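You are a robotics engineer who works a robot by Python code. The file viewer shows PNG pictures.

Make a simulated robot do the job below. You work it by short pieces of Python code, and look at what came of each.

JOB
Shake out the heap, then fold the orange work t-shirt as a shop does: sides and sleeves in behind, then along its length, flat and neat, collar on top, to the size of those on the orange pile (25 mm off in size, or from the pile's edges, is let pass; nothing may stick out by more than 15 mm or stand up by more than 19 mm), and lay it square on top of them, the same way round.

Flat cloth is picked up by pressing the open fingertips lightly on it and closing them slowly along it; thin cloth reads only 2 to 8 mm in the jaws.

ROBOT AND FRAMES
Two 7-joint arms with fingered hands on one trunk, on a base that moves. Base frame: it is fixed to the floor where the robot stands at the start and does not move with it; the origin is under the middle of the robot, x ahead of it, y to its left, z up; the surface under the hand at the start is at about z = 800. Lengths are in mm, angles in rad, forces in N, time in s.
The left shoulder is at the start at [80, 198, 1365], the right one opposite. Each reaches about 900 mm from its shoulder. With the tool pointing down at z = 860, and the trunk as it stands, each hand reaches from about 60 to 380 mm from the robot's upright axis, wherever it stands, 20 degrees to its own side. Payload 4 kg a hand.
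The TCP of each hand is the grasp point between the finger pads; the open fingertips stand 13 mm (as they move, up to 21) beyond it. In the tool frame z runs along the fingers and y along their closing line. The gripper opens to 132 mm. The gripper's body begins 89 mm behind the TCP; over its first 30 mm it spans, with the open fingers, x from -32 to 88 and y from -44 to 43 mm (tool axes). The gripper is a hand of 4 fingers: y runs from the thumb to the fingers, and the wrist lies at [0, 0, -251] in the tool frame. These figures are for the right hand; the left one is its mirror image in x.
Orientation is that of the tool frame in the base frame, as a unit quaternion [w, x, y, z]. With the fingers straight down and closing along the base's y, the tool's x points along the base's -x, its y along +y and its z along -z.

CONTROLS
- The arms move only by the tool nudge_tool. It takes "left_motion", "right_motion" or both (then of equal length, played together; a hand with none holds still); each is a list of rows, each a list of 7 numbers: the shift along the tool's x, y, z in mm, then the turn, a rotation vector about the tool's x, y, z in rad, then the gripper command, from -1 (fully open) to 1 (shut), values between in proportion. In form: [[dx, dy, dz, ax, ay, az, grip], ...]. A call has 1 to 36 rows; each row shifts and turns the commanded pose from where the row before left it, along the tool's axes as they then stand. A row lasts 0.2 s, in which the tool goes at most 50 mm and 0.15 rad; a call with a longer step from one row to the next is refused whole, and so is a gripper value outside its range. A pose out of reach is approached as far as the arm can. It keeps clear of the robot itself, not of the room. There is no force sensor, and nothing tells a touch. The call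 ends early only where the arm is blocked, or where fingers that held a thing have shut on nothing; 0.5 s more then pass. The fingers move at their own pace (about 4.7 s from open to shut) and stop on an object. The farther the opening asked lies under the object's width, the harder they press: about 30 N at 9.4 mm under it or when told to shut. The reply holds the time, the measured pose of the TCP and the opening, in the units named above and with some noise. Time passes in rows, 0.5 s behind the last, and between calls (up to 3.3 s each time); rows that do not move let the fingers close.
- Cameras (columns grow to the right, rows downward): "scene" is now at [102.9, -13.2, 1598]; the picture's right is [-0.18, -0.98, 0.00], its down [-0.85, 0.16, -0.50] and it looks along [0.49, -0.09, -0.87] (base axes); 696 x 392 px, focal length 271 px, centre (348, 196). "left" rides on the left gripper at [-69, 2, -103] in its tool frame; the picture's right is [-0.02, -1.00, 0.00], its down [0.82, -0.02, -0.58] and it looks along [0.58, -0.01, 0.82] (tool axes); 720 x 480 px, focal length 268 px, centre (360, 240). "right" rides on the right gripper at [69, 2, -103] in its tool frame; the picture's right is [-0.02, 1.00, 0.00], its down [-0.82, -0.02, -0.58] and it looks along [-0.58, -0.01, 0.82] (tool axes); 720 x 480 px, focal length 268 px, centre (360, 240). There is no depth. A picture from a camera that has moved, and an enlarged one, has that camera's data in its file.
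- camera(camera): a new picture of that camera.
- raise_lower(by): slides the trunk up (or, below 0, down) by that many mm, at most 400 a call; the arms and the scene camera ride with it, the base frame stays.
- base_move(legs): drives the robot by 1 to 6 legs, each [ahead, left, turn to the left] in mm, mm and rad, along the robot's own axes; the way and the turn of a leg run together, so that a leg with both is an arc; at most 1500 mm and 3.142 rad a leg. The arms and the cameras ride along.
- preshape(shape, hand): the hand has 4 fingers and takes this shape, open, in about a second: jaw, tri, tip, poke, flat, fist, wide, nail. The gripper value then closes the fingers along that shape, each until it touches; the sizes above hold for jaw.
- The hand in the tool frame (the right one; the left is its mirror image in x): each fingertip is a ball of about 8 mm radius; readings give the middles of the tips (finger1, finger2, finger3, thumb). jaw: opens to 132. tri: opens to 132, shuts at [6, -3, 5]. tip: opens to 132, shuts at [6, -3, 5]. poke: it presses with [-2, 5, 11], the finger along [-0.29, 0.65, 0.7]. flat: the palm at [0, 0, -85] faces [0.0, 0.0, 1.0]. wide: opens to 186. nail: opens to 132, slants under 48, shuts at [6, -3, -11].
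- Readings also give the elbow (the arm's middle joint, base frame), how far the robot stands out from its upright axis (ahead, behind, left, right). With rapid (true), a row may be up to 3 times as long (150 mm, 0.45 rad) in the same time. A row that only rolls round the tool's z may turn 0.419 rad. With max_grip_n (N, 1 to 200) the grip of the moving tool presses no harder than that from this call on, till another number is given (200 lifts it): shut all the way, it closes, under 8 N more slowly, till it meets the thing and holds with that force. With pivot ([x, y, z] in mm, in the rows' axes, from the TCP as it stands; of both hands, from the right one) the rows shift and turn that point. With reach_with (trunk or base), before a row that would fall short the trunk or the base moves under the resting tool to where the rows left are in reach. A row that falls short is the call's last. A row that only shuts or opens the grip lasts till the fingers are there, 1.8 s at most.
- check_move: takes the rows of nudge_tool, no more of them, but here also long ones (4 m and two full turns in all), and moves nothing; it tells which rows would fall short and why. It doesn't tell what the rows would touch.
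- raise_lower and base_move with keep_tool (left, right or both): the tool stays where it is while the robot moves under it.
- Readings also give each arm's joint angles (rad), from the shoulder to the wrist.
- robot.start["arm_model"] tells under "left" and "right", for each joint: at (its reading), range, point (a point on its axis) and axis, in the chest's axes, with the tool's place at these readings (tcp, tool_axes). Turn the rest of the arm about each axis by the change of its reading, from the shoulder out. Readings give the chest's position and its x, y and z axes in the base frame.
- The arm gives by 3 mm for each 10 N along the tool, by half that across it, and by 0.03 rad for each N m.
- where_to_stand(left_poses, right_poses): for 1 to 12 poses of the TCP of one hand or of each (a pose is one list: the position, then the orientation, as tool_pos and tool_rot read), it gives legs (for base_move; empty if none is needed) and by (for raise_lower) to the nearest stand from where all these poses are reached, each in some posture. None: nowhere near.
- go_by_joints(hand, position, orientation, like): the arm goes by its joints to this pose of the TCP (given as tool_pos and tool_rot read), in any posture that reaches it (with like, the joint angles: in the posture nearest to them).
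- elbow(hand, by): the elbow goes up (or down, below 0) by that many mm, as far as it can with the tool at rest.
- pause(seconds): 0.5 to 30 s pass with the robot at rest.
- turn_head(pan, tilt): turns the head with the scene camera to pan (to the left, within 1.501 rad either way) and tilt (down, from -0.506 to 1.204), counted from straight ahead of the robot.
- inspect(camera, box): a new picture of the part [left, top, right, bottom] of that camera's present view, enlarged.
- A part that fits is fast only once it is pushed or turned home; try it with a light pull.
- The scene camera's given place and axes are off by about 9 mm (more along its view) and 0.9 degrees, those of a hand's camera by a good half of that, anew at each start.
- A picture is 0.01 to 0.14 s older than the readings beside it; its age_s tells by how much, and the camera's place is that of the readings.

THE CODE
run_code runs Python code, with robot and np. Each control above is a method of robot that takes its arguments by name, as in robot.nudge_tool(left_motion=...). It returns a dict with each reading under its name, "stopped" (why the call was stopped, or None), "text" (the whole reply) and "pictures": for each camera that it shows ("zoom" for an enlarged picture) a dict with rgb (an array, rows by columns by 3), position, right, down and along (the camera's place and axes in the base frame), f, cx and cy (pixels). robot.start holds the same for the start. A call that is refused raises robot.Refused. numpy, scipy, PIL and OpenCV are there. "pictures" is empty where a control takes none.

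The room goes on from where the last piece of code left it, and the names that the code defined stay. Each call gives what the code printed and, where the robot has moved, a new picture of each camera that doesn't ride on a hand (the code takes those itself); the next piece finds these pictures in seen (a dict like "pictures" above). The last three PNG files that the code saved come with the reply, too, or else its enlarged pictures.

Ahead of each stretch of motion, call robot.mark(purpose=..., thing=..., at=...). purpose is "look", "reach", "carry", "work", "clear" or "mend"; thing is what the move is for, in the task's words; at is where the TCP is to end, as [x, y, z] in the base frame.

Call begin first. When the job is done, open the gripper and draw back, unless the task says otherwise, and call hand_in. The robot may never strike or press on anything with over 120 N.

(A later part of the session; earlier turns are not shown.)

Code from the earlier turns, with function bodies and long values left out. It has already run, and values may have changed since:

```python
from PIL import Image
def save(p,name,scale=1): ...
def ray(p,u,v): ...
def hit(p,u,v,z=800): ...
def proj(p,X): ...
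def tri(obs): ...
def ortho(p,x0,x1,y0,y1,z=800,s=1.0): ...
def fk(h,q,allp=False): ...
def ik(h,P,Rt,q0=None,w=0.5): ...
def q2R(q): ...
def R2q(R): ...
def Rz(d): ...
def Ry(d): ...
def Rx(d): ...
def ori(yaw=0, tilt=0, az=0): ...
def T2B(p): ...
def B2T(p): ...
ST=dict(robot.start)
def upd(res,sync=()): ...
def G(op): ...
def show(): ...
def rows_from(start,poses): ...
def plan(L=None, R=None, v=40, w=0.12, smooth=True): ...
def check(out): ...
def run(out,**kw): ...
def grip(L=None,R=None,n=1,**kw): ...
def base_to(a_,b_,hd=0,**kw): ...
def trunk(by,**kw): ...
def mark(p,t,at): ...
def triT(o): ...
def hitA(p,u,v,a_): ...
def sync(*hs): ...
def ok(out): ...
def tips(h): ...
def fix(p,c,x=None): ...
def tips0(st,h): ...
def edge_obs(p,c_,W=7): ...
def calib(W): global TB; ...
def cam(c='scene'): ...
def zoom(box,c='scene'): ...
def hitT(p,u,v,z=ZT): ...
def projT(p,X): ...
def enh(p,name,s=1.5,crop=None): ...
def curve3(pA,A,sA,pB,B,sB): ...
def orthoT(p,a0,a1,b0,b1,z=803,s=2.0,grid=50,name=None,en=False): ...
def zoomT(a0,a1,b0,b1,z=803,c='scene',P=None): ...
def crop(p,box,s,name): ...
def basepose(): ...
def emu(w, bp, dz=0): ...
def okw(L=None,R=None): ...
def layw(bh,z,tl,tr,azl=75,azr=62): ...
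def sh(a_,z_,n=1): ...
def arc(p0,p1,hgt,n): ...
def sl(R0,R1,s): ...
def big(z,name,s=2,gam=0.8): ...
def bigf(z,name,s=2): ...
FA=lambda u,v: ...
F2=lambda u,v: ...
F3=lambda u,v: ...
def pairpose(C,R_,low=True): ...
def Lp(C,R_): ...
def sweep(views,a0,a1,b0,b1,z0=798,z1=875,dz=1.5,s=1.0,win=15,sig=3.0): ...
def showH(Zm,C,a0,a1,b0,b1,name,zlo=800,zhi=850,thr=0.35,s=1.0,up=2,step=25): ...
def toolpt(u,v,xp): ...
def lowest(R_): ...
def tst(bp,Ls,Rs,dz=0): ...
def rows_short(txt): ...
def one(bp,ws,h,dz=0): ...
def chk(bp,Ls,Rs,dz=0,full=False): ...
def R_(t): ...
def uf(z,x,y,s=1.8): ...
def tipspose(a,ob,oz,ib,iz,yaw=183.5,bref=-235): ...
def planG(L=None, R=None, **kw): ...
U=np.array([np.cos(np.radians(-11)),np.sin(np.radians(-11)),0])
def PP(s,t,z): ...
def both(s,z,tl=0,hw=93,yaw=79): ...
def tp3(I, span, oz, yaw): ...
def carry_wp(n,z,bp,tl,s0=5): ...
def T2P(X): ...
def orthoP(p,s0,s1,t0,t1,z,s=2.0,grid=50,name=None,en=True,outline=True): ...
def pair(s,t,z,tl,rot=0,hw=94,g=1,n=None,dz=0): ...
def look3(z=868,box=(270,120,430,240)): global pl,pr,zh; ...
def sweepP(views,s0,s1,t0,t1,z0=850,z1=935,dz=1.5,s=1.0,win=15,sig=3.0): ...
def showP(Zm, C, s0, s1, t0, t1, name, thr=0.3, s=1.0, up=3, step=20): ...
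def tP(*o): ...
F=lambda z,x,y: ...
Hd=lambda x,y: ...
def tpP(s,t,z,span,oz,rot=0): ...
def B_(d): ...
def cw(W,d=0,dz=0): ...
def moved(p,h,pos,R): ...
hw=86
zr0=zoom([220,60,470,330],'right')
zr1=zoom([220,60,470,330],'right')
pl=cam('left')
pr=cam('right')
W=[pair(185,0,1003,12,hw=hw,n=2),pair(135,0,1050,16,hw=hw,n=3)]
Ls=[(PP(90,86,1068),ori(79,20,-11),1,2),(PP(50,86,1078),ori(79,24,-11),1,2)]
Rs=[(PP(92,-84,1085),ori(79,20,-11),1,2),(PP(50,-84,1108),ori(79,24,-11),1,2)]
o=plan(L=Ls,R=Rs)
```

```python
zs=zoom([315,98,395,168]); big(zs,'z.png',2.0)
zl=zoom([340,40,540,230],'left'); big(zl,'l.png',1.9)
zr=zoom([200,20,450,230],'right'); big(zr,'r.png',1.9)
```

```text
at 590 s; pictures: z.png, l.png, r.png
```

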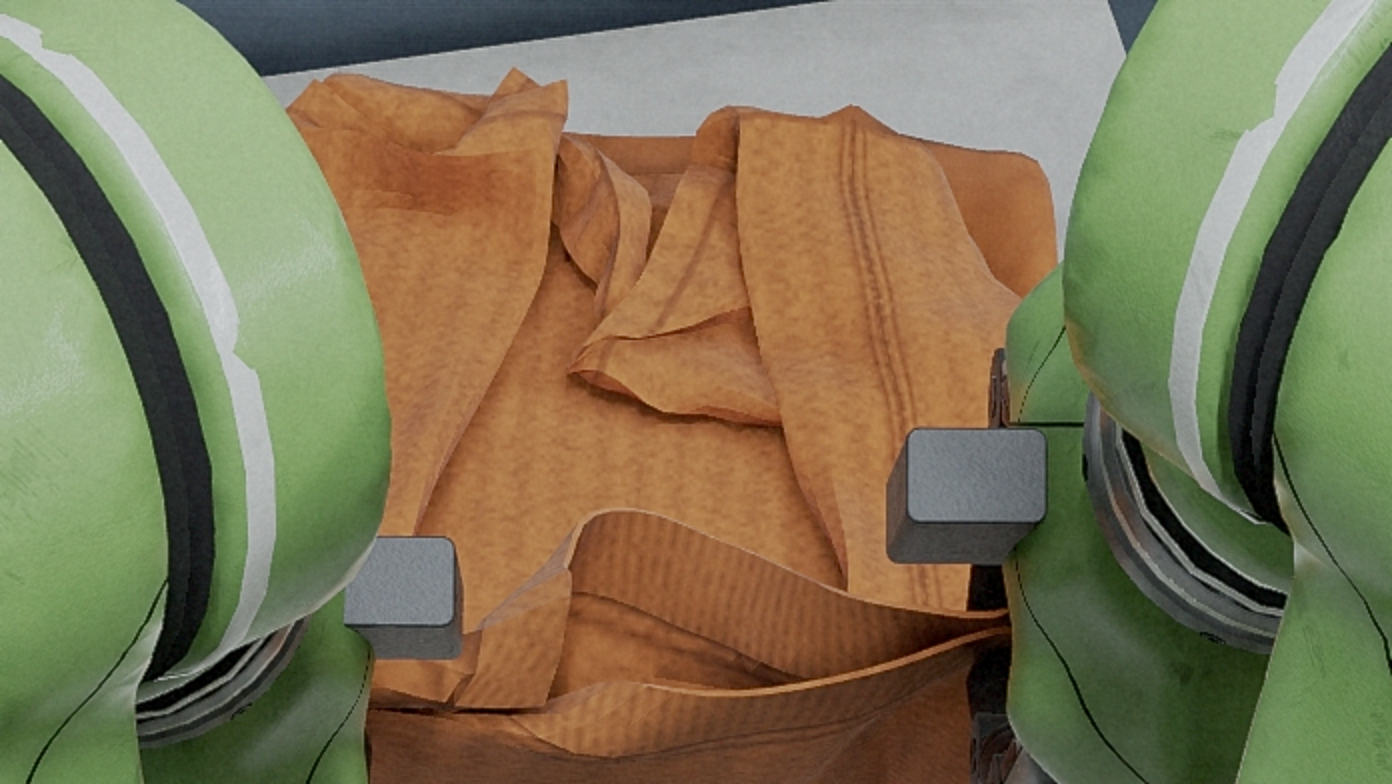

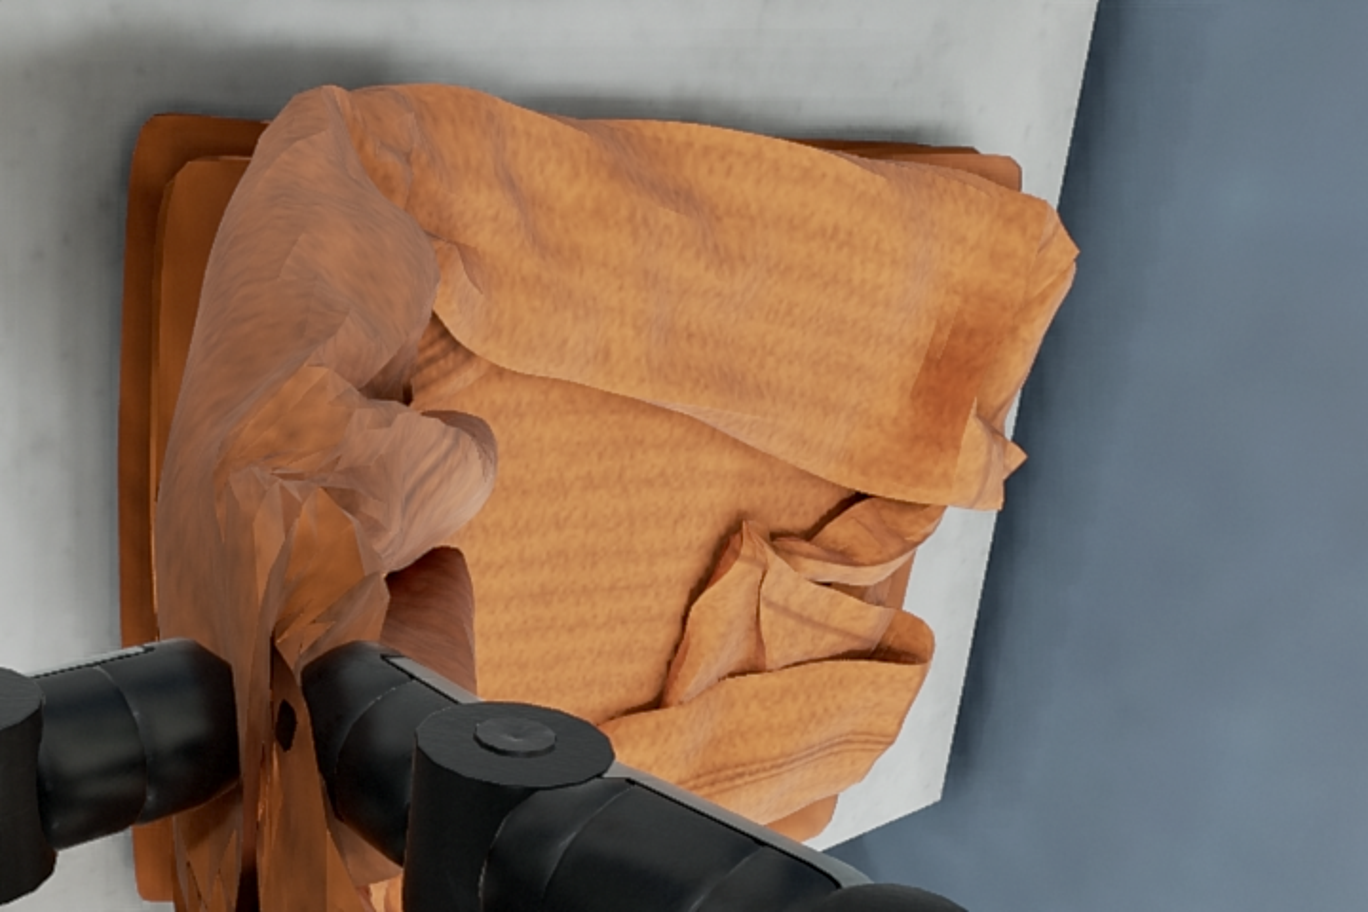

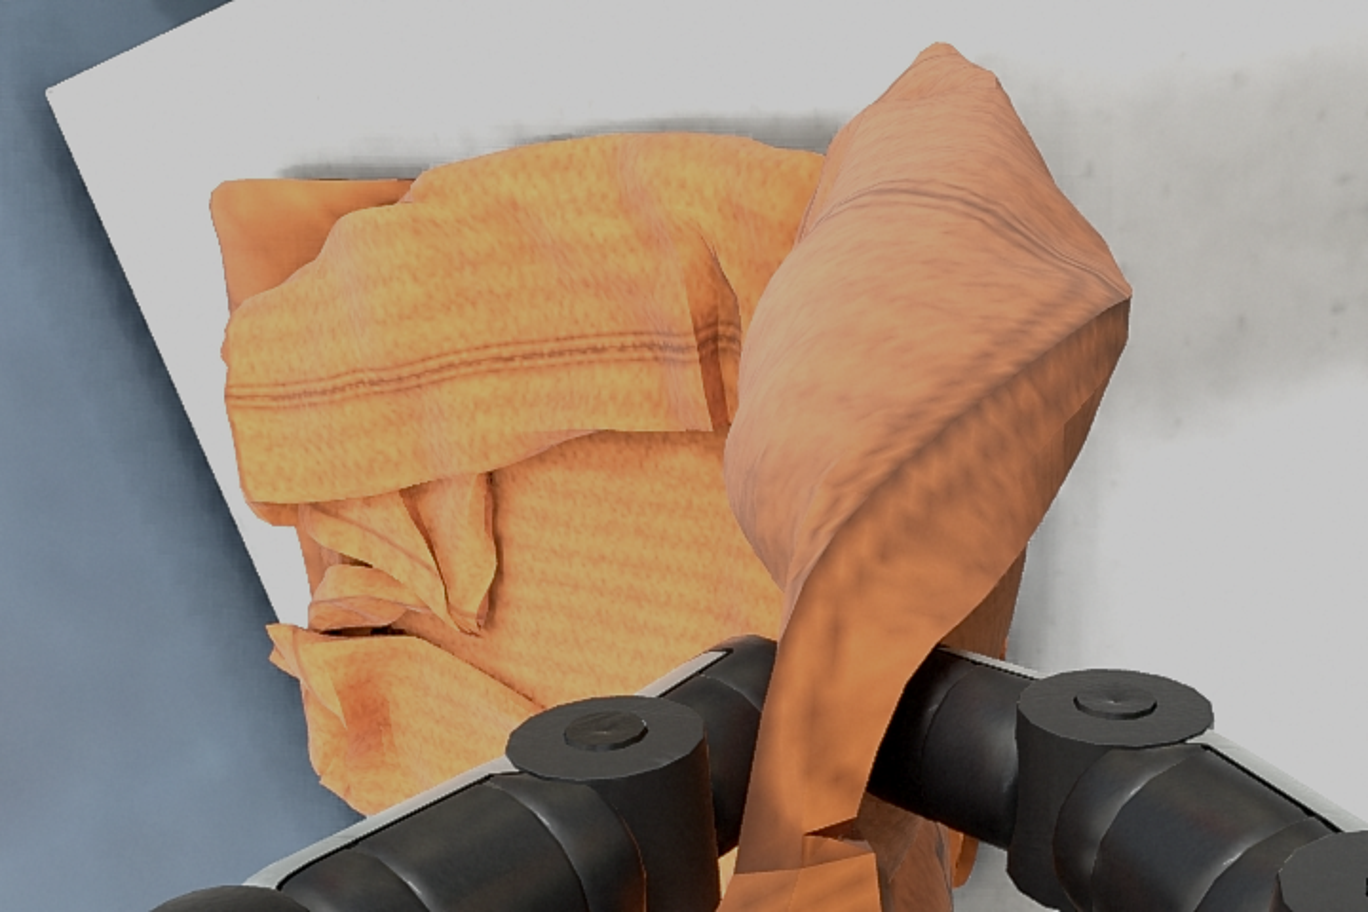

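```python
sync(); bpn=tuple(basepose()); print(bpn,T2P([bpn[0],bpn[1],0]))
def LR(sl_,sr,zl_,zr_,tl,n=None,g=1,tL=86,tR=-84):
    a=(PP(sl_,tL,zl_),ori(79,tl,-11),g); b=(PP(sr,tR,zr_),ori(79,tl,-11),g)
    return (a+(n,),b+(n,)) if n else (a,b)
for d in (-220,-260,-300):
  for dz in (-100,-140):
    for tl in (40,55):
        print(d,dz,tl,cw([LR(-84+d+120,-84+d+120,1135+dz,1165+dz,24),LR(-255,-275,920,930,35),LR(-285,-320,826,826,tl),LR(-330,-365,835,835,tl)],d,dz))
```

```text
(np.float64(102.39474917480568), np.float64(-446.7062069654155), np.float64(-11.761608275603702)) [-520.51    9.65    0.  ]
-220 -100 40 ok
-220 -100 55 ok
-220 -140 40 ok
-220 -140 55 ok
-260 -100 40 ok
-260 -100 55 ok
-260 -140 40 ok
-260 -140 55 ok
-300 -100 40 ok
-300 -100 55 ok
-300 -140 40 ok
-300 -140 55 ok
at 590 s; pictures: scene
```

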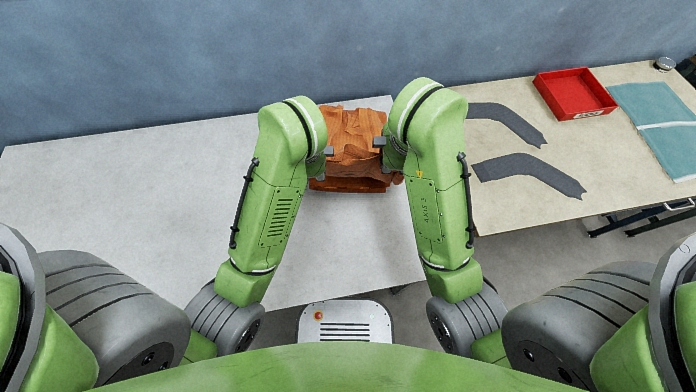

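```python
for d in (-130,-160,-190):
  for dz in (0,-100):
    for tl in (40,55):
        print(d,dz,tl,cw([LR(-84+d,-84+d,1135+dz,1165+dz,24),LR(-255,-275,920,930,35),LR(-285,-320,826,826,tl),LR(-330,-365,835,835,tl)],d,dz))
```

```text
-130 0 40 ok
-130 0 55 ok
-130 -100 40 ok
-130 -100 55 ok
-160 0 40 ok
-160 0 55 ok
-160 -100 40 ok
-160 -100 55 ok
-190 0 40 ok
-190 0 55 ok
-190 -100 40 ok
-190 -100 55 ok
at 590 s; pictures: scene
```

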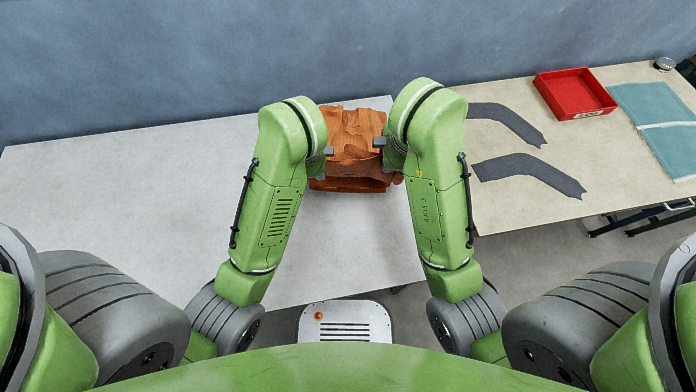

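```python
mark('mend','top half of the t-shirt, laid back to refold',PP(-280,86,828))
W=[LR(-95,-100,1065,1095,24,n=3)]
o=plan(L=[w[0] for w in W],R=[w[1] for w in W]); print(ok(o))
if ok(o)[0] and run(o):
    b=basepose(); base_to(b[0]-130*U[0],b[1]-130*U[1],-11); show()
    W=[LR(-238,-255,985,1005,30,n=3),LR(-256,-285,905,915,38,n=3),LR(-268,-303,850,850,45,n=3)]
    o=plan(L=[w[0] for w in W],R=[w[1] for w in W]); print(ok(o))
    if ok(o)[0] and run(o):
        show()
        pl=cam('left'); pr=cam('right'); Image.fromarray(np.hstack([pl['rgb'],pr['rgb']]).astype('uint8')).save('h.png')
        zs=zoom([280,70,420,290]); big(zs,'z.png',2.0)
        Image.fromarray(np.hstack([orthoP(zs,-380,370,-260,200,868,1.2),orthoP(zs,-380,370,-260,200,812,1.2)])).save('o.png')
```

```text
(True, '')
t 593.0 stopped None base T [ -29.74 -417.22] hdg -10.8 chest z 1429.4
left T [ 398.71 -421.29 1068.1 ] cmd [ 398.71 -421.29 1068.1 ] z [ 0.41 -0.07 -0.91] y [-0.9   0.16 -0.41] open 7.7 q [-0.478, -0.7, 1.107, 1.74, 2.164, 2.201, -0.368] elb [  81.23 -234.32 1161.  ]
right T [ 363.54 -587.64 1098.2 ] cmd [ 363.54 -587.64 1098.2 ] z [ 0.41 -0.07 -0.91] y [-0.9   0.16 -0.42] open 0.0 q [-0.415, -0.663, 1.079, 1.854, 2.073, 2.382, -0.574] elb [  11.94 -628.55 1158.  ]
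(True, '')
t 595.7 stopped None base T [ -29.29 -417.28] hdg -10.8 chest z 1429.4
left T [ 366.2  -421.37  849.8 ] cmd [ 364.83 -419.94  850.  ] z [ 0.69 -0.14 -0.71] y [-0.7   0.13 -0.7 ] open 7.7 q [-0.768, -0.628, 0.34, 1.667, 2.187, 1.031, 0.796] elb [  23.56 -148.59 1122.  ]
right T [ 299.9  -580.84  849.7 ] cmd [ 298.04 -580.14  850.  ] z [ 0.69 -0.13 -0.71] y [-0.69  0.14 -0.71] open 0.0 q [-0.819, -0.661, 0.161, 1.841, 2.133, 1.038, 0.892] elb [-108.08 -718.39 1133.  ]
at 596 s; pictures: scene, h.png, z.png, o.png
```

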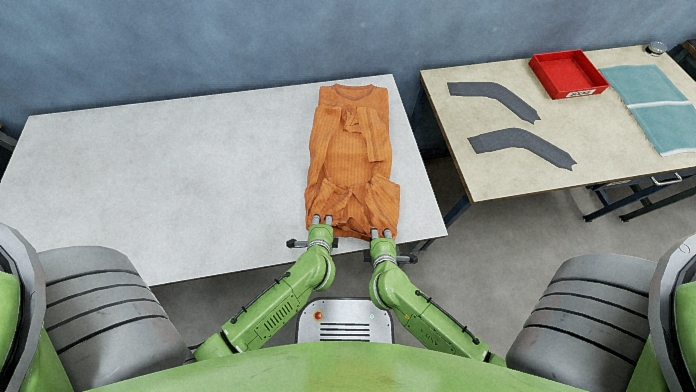

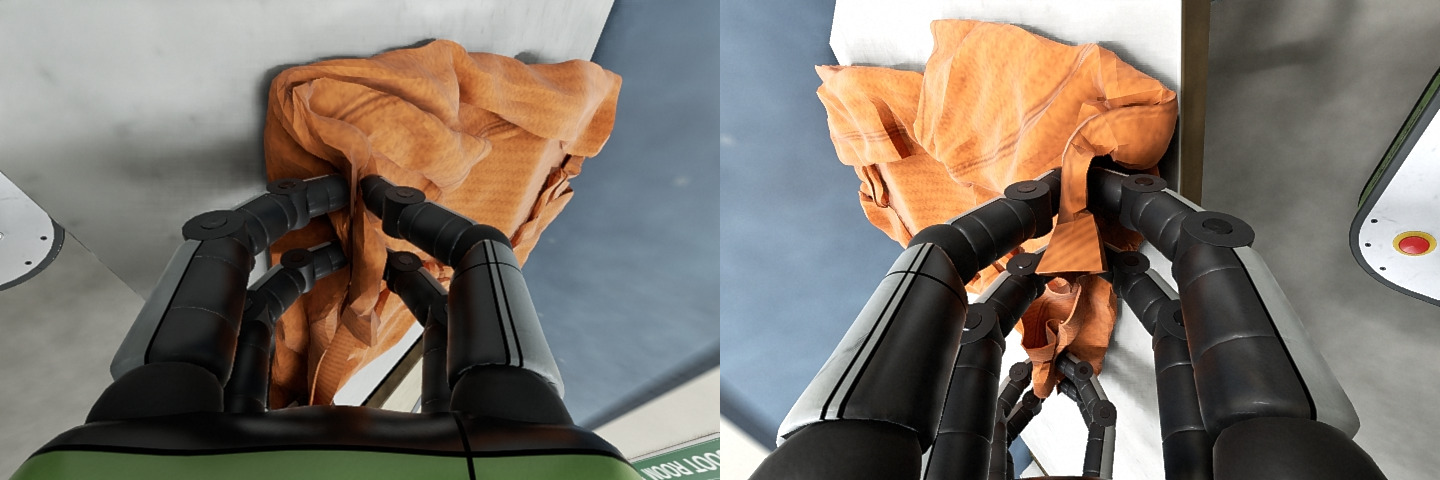

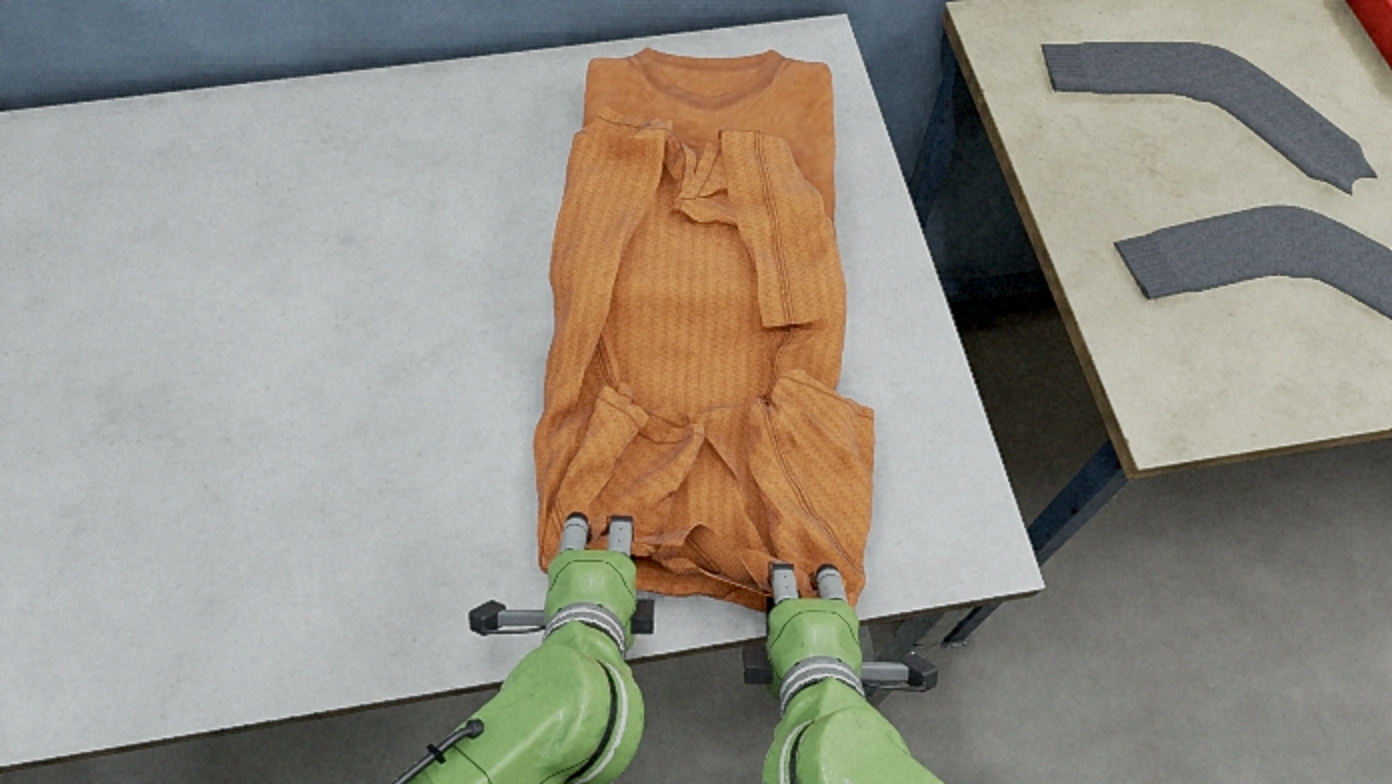

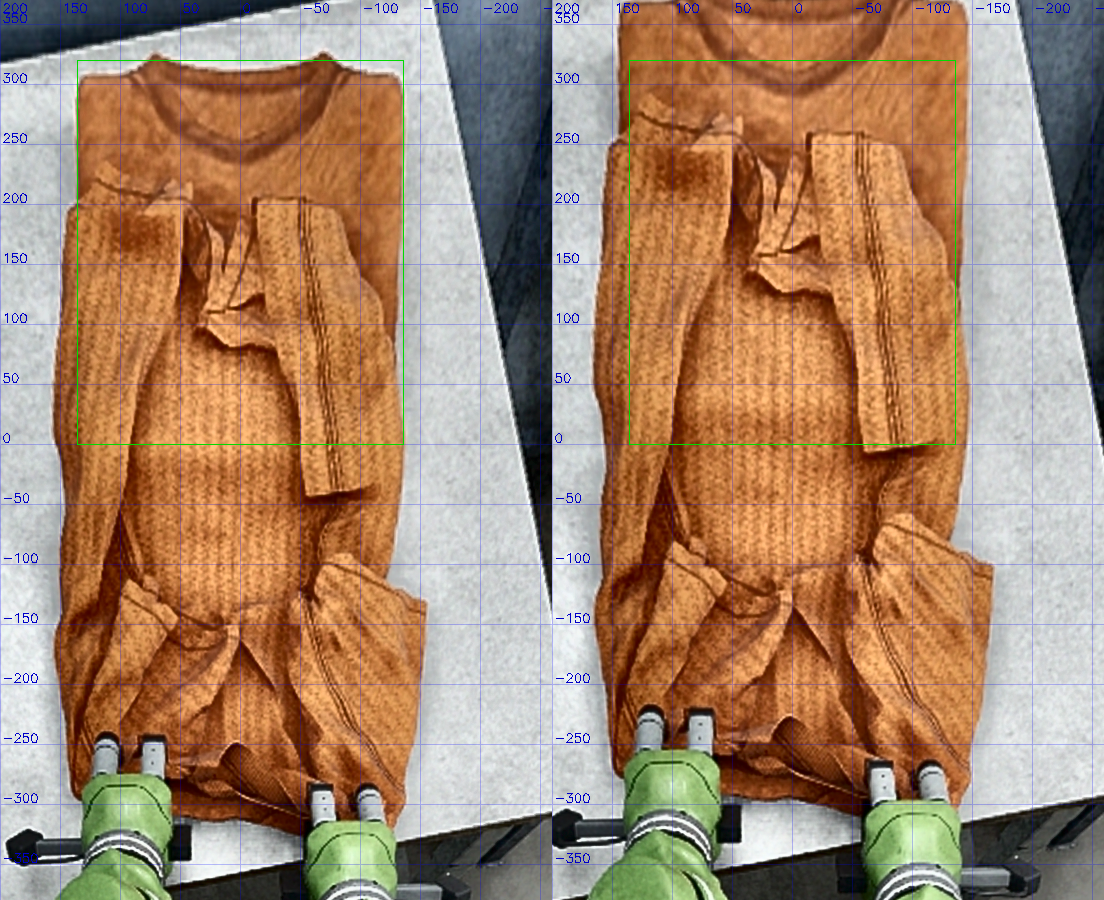

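```python
sync(); bpn=tuple(basepose()); print(T2P([bpn[0],bpn[1],0]))
for d in (150,190,230):
  for dz in (-100,-150):
    Ls=[(PP(-200,86,950),ori(110,20,-11)),(PP(112,15,930),ori(165,15,-11)),(PP(112,15,885),ori(165,15,-11)),(PP(230,-30,915),ori(120,30,-11)),(PP(335,-105,885),ori(79,40,-11))]
    Rs=[(PP(-303+d*0.5,-84,870),ori(79,25,-11))]+[(PP(-303,-84,845),ori(79,5,-11))]*4
    print(d,dz,chk(B_(d),Ls,Rs,dz))
zs=zoom([305,95,400,175]); big(zs,'z.png',2.0)
zs2=zoom([295,160,410,245]); big(zs2,'z2.png',2.0)
```

```text
[-655.4    13.41    0.  ]
150 -100 L[5|the arm is stretched|88,0.47] 
150 -150 L[5|the arm is stretched|70,0.38] 
190 -100 L[5|the arm is stretched|48,0.26] 
190 -150 L[5|the arm is stretched|28,0.14] 
230 -100 L[5|the arm is stretched|9,0.05] 
230 -150 ok
at 596 s; pictures: scene, z.png, z2.png
```

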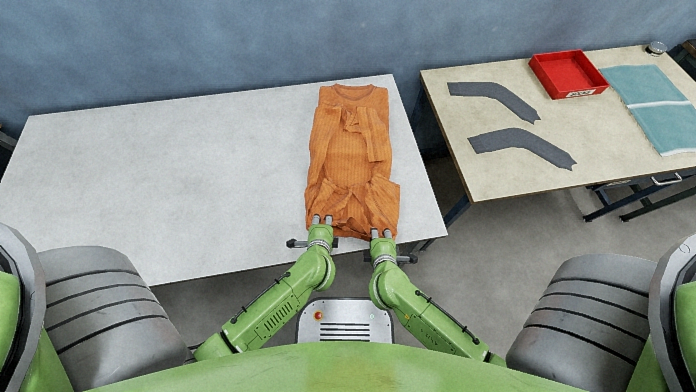

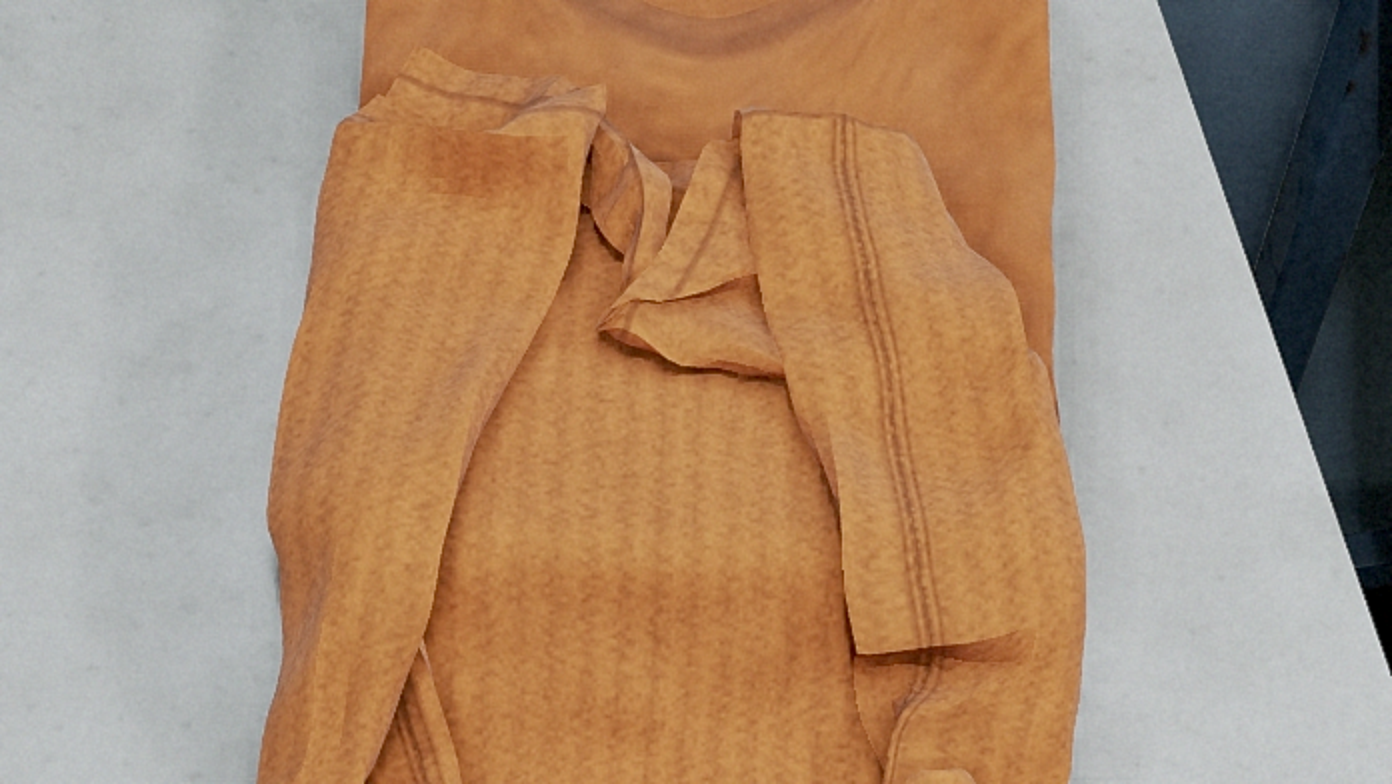

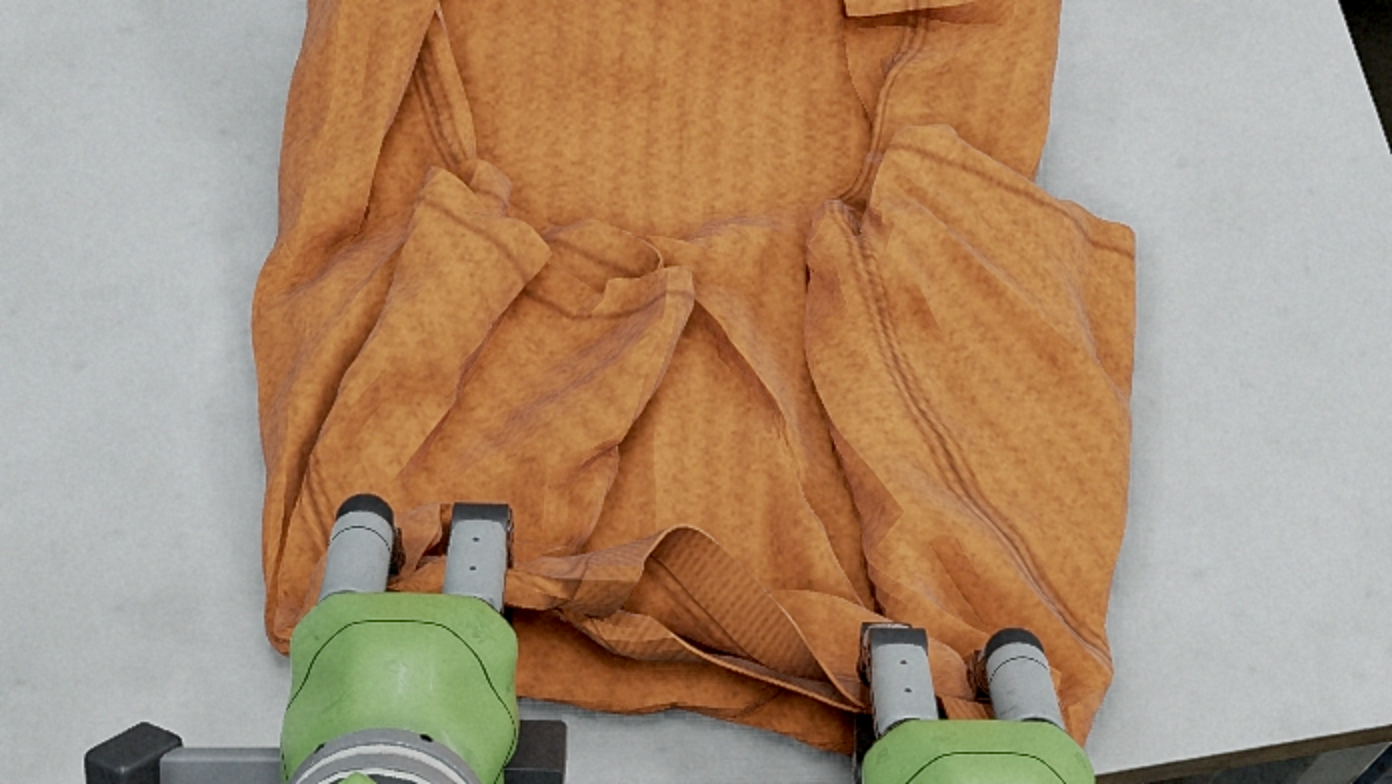

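```python
W=[LR(-300,-325,842,842,48,n=3),LR(-338,-358,830,832,52,n=3)]
o=plan(L=[w[0] for w in W],R=[w[1] for w in W]); print(ok(o))
def lookS(box=(280,70,420,290)):
    global pl,pr,zs
    pl=cam('left'); pr=cam('right'); Image.fromarray(np.hstack([pl['rgb'],pr['rgb']]).astype('uint8')).save('h.png')
    P=cam('scene'); uv=projT(P,[PP(s,t,z) for s,z in((-400,800),(350,860)) for t in(-200,200)]); Hh,Ww=P['rgb'].shape[:2]
    zs=zoom([max(0,uv[:,0].min()),max(0,uv[:,1].min()),min(Ww,uv[:,0].max()),min(Hh,uv[:,1].max())]); big(zs,'z.png',2.0)
    a=orthoP(zs,-20,370,-220,220,868,1.4); b=orthoP(zs,-410,-20,-220,220,812,1.4); Image.fromarray(np.vstack([a,b])).save('o.png')
if ok(o)[0] and run(o):
    show(); lookS()
```

```text
(True, '')
t 597.7 stopped None base T [ -29.29 -417.28] hdg -10.8 chest z 1429.4
left T [ 297.41 -405.67  829.6 ] cmd [ 296.12 -406.59  830.  ] z [ 0.78 -0.15 -0.61] y [-0.6   0.12 -0.79] open 7.7 q [-1.283, -0.663, 0.225, 1.628, 1.766, 1.314, 1.346] elb [  73.68  -98.13 1130.  ]
right T [ 244.28 -570.06  831.5 ] cmd [ 244.05 -569.65  832.  ] z [ 0.77 -0.15 -0.62] y [-0.61  0.12 -0.79] open 0.0 q [-1.414, -0.665, 0.084, 1.759, 1.749, 1.445, 1.386] elb [ -40.62 -783.73 1137.  ]
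at 598 s; pictures: scene, h.png, z.png, o.png
```

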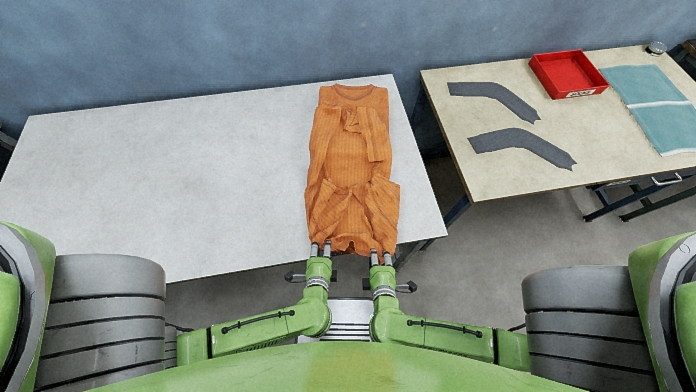

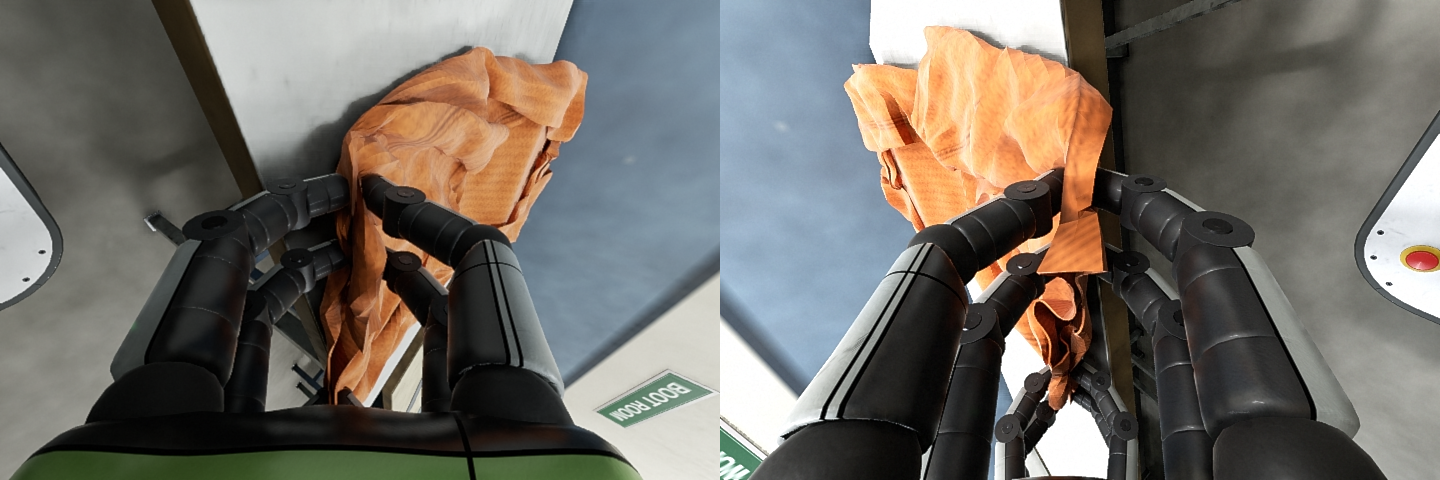

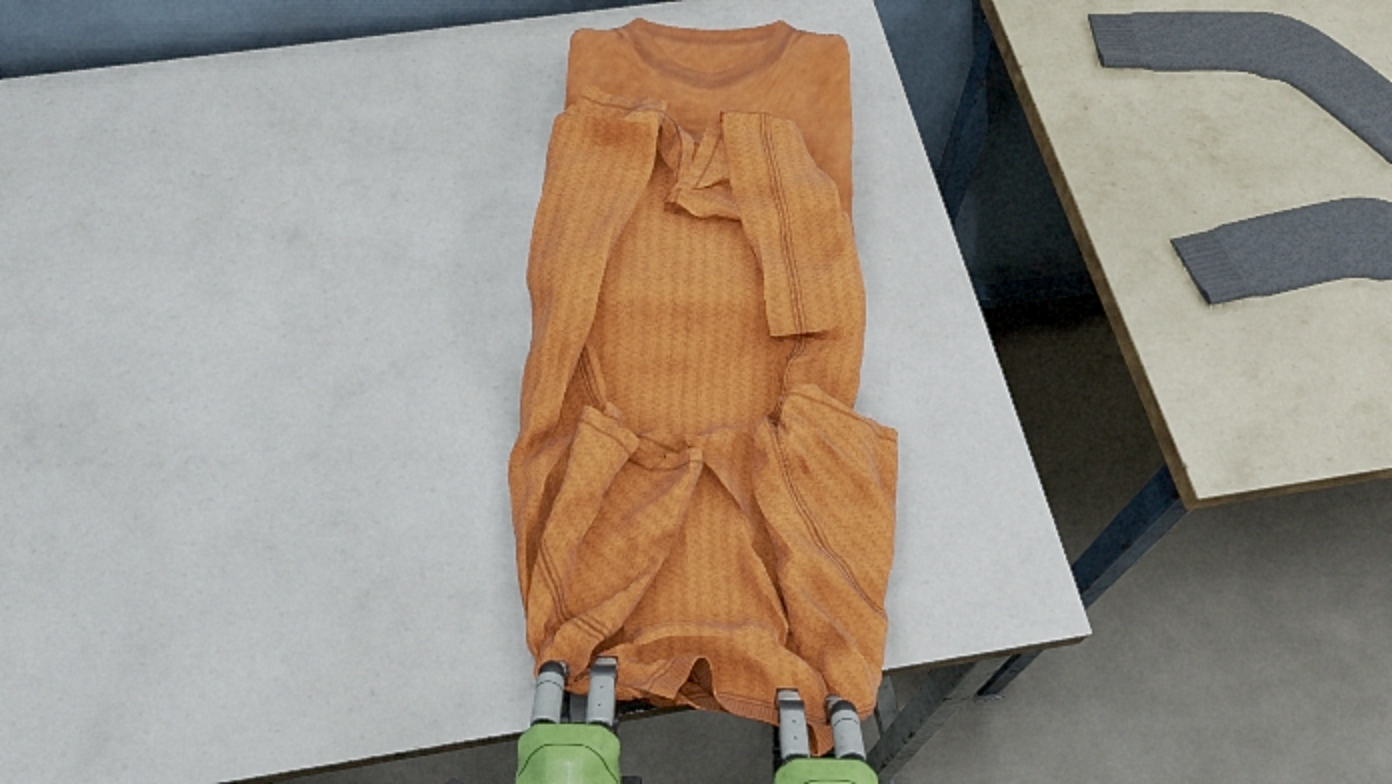

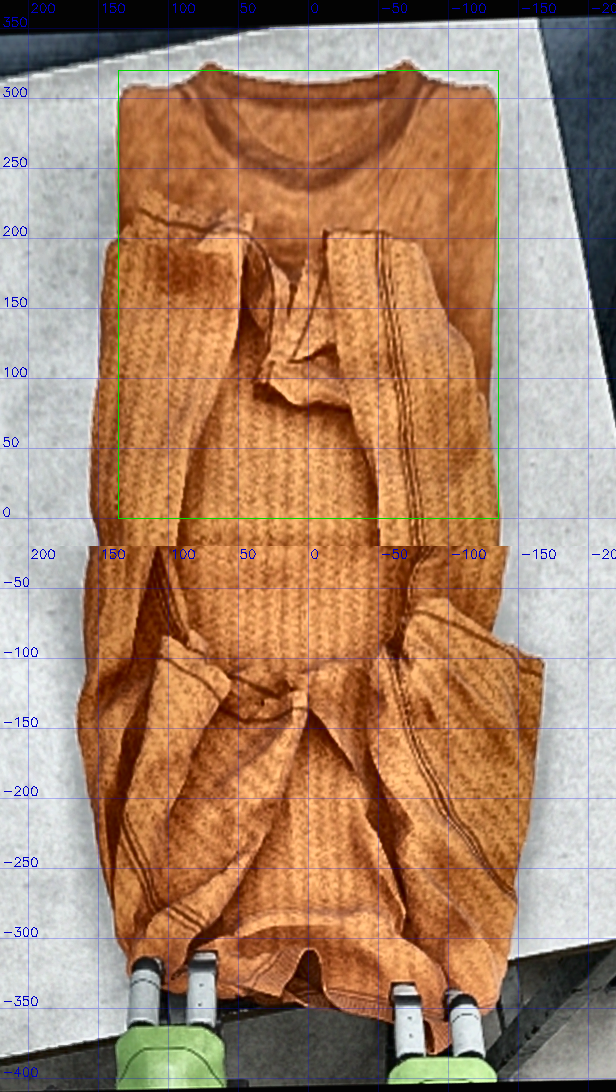

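```python
g=G(44)
Ls=[(PP(-340,86,831),ori(79,52,-11),g,6),(PP(-395,86,838),ori(79,50,-11),g,3),(PP(-370,90,930),ori(85,35,-11),g,3),(PP(-170,90,1060),ori(130,15,-11),g,7)]
Rs=[(PP(-358,-84,832),ori(79,52,-11),1,6),(PP(-358,-84,832),ori(79,52,-11),1,3),(PP(-355,-84,834),ori(79,35,-11),1,3),(PP(-350,-84,838),ori(79,5,-11),1,7)]
o=plan(L=Ls,R=Rs); print(ok(o))
bpn=tuple(basepose())
for d,dz in ((200,-150),(215,-150),(230,-150),(215,-180)):
    L2=[(PP(-170+d,90,1060+dz+20),ori(130,15,-11)),(PP(112,15,930),ori(165,15,-11)),(PP(112,15,880),ori(165,15,-11)),(PP(230,-30,915),ori(120,30,-11)),(PP(300,-105,880),ori(79,35,-11))]
    R2=[(PP(-350+d*0.5,-84,838),ori(79,5,-11))]+[(PP(-350,-84,838),ori(79,5,-11))]*3+[(PP(-310,-84,832),ori(79,5,-11))]
    print(d,dz,chk(B_(d),L2,R2,dz))
```

```text
(True, '')
200 -150 ok
215 -150 ok
230 -150 ok
215 -180 ok
at 598 s; pictures: scene
```

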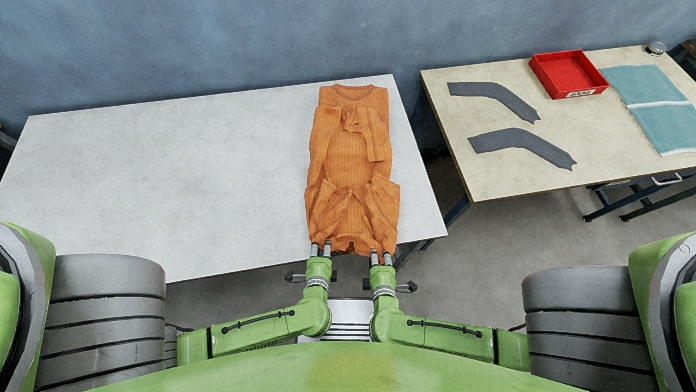

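```python
import inspect as _i
show()
```

```text
t 597.7 stopped None base T [ -29.29 -417.28] hdg -10.8 chest z 1429.4
left T [ 297.41 -405.67  829.6 ] cmd [ 296.12 -406.59  830.  ] z [ 0.78 -0.15 -0.61] y [-0.6   0.12 -0.79] open 7.7 q [-1.283, -0.663, 0.225, 1.628, 1.766, 1.314, 1.346] elb [  73.68  -98.13 1130.  ]
right T [ 244.28 -570.06  831.5 ] cmd [ 244.05 -569.65  832.  ] z [ 0.77 -0.15 -0.62] y [-0.61  0.12 -0.79] open 0.0 q [-1.414, -0.665, 0.084, 1.759, 1.749, 1.445, 1.386] elb [ -40.62 -783.73 1137.  ]
at 598 s; pictures: none, as the robot has not moved
```

```python
r=lookS()
```

```text
at 598 s; pictures: h.png, z.png, o.png
```

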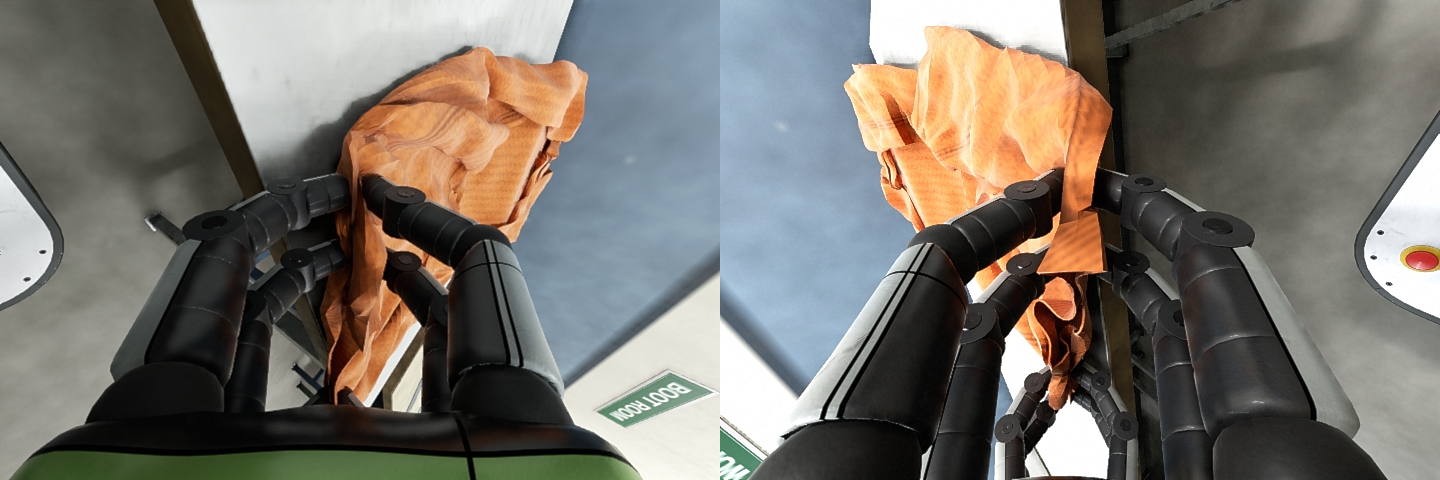

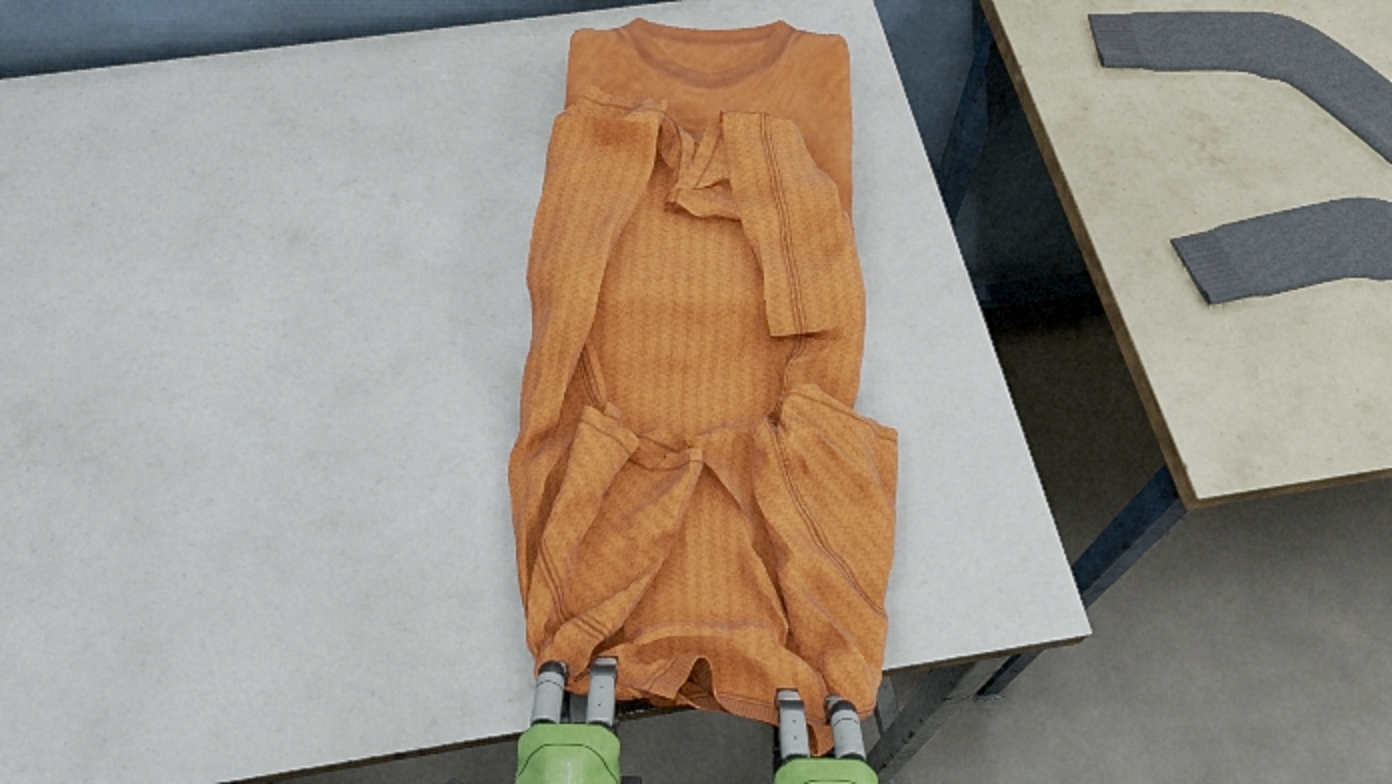

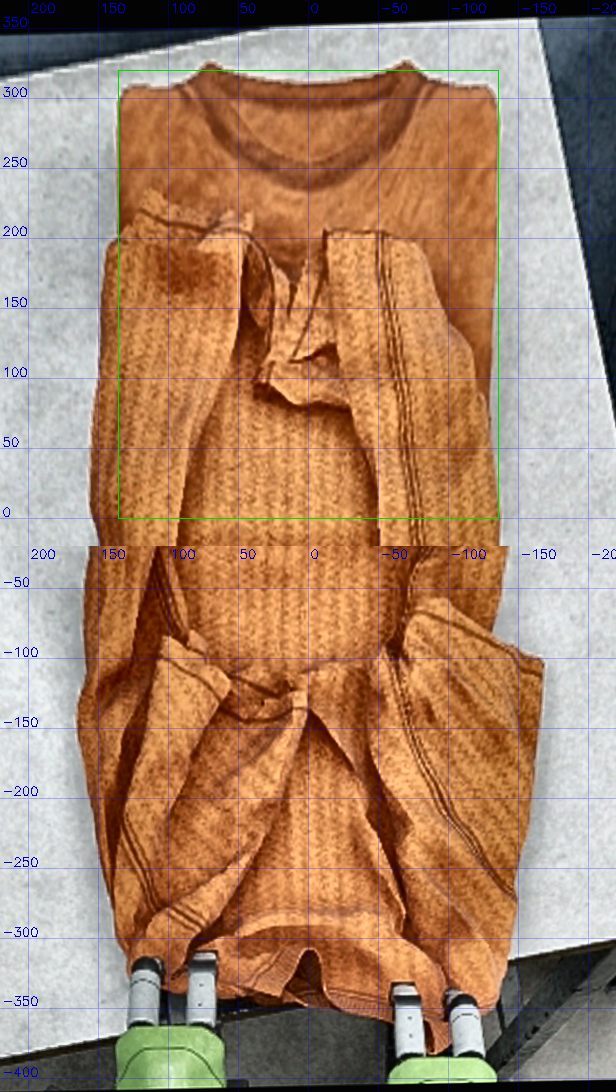

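```python
import os
def zP(s0,s1,t0,t1,z,c='scene'):
    P=cam(c); uv=projT(P,[PP(s,t,z) for s in(s0,s1) for t in(t0,t1)]); Hh,Ww=P['rgb'].shape[:2]
    return zoom([max(0,uv[:,0].min()),max(0,uv[:,1].min()),min(Ww,uv[:,0].max()+1),min(Hh,uv[:,1].max()+1)],c)
za=zP(-80,260,-180,190,860); big(za,'a.png',1.8)
zb=zP(-400,-30,-190,190,815); big(zb,'b.png',1.8)
ims=[]
for k in ['zE','zE2','zE3','zA']:
    im=Image.fromarray(np.asarray(globals()[k]['rgb']).astype('uint8')); print(k,im.size); ims.append(np.array(im.resize((696,int(696*im.size[1]/im.size[0])))))
hh=max(i.shape[0] for i in ims); ims=[np.pad(i,((0,hh-i.shape[0]),(0,0),(0,0))) for i in ims]
Image.fromarray(np.vstack([np.hstack(ims[:2]),np.hstack(ims[2:])])).save('c.png')
print(os.listdir('pics')[:10],len(os.listdir('pics')))
```

```text
zE (696, 392)
zE2 (720, 480)
zE3 (720, 480)
zA (720, 480)
['1530_scene.json', '1353_scene.png', '011_zoom.png', '222_right.json', '645_scene.json', '106_zoom.png', '001_scene.png', '1434_right.png', '1669_zoom.json', '831_zoom.json'] 1430
at 598 s; pictures: a.png, b.png, c.png
```

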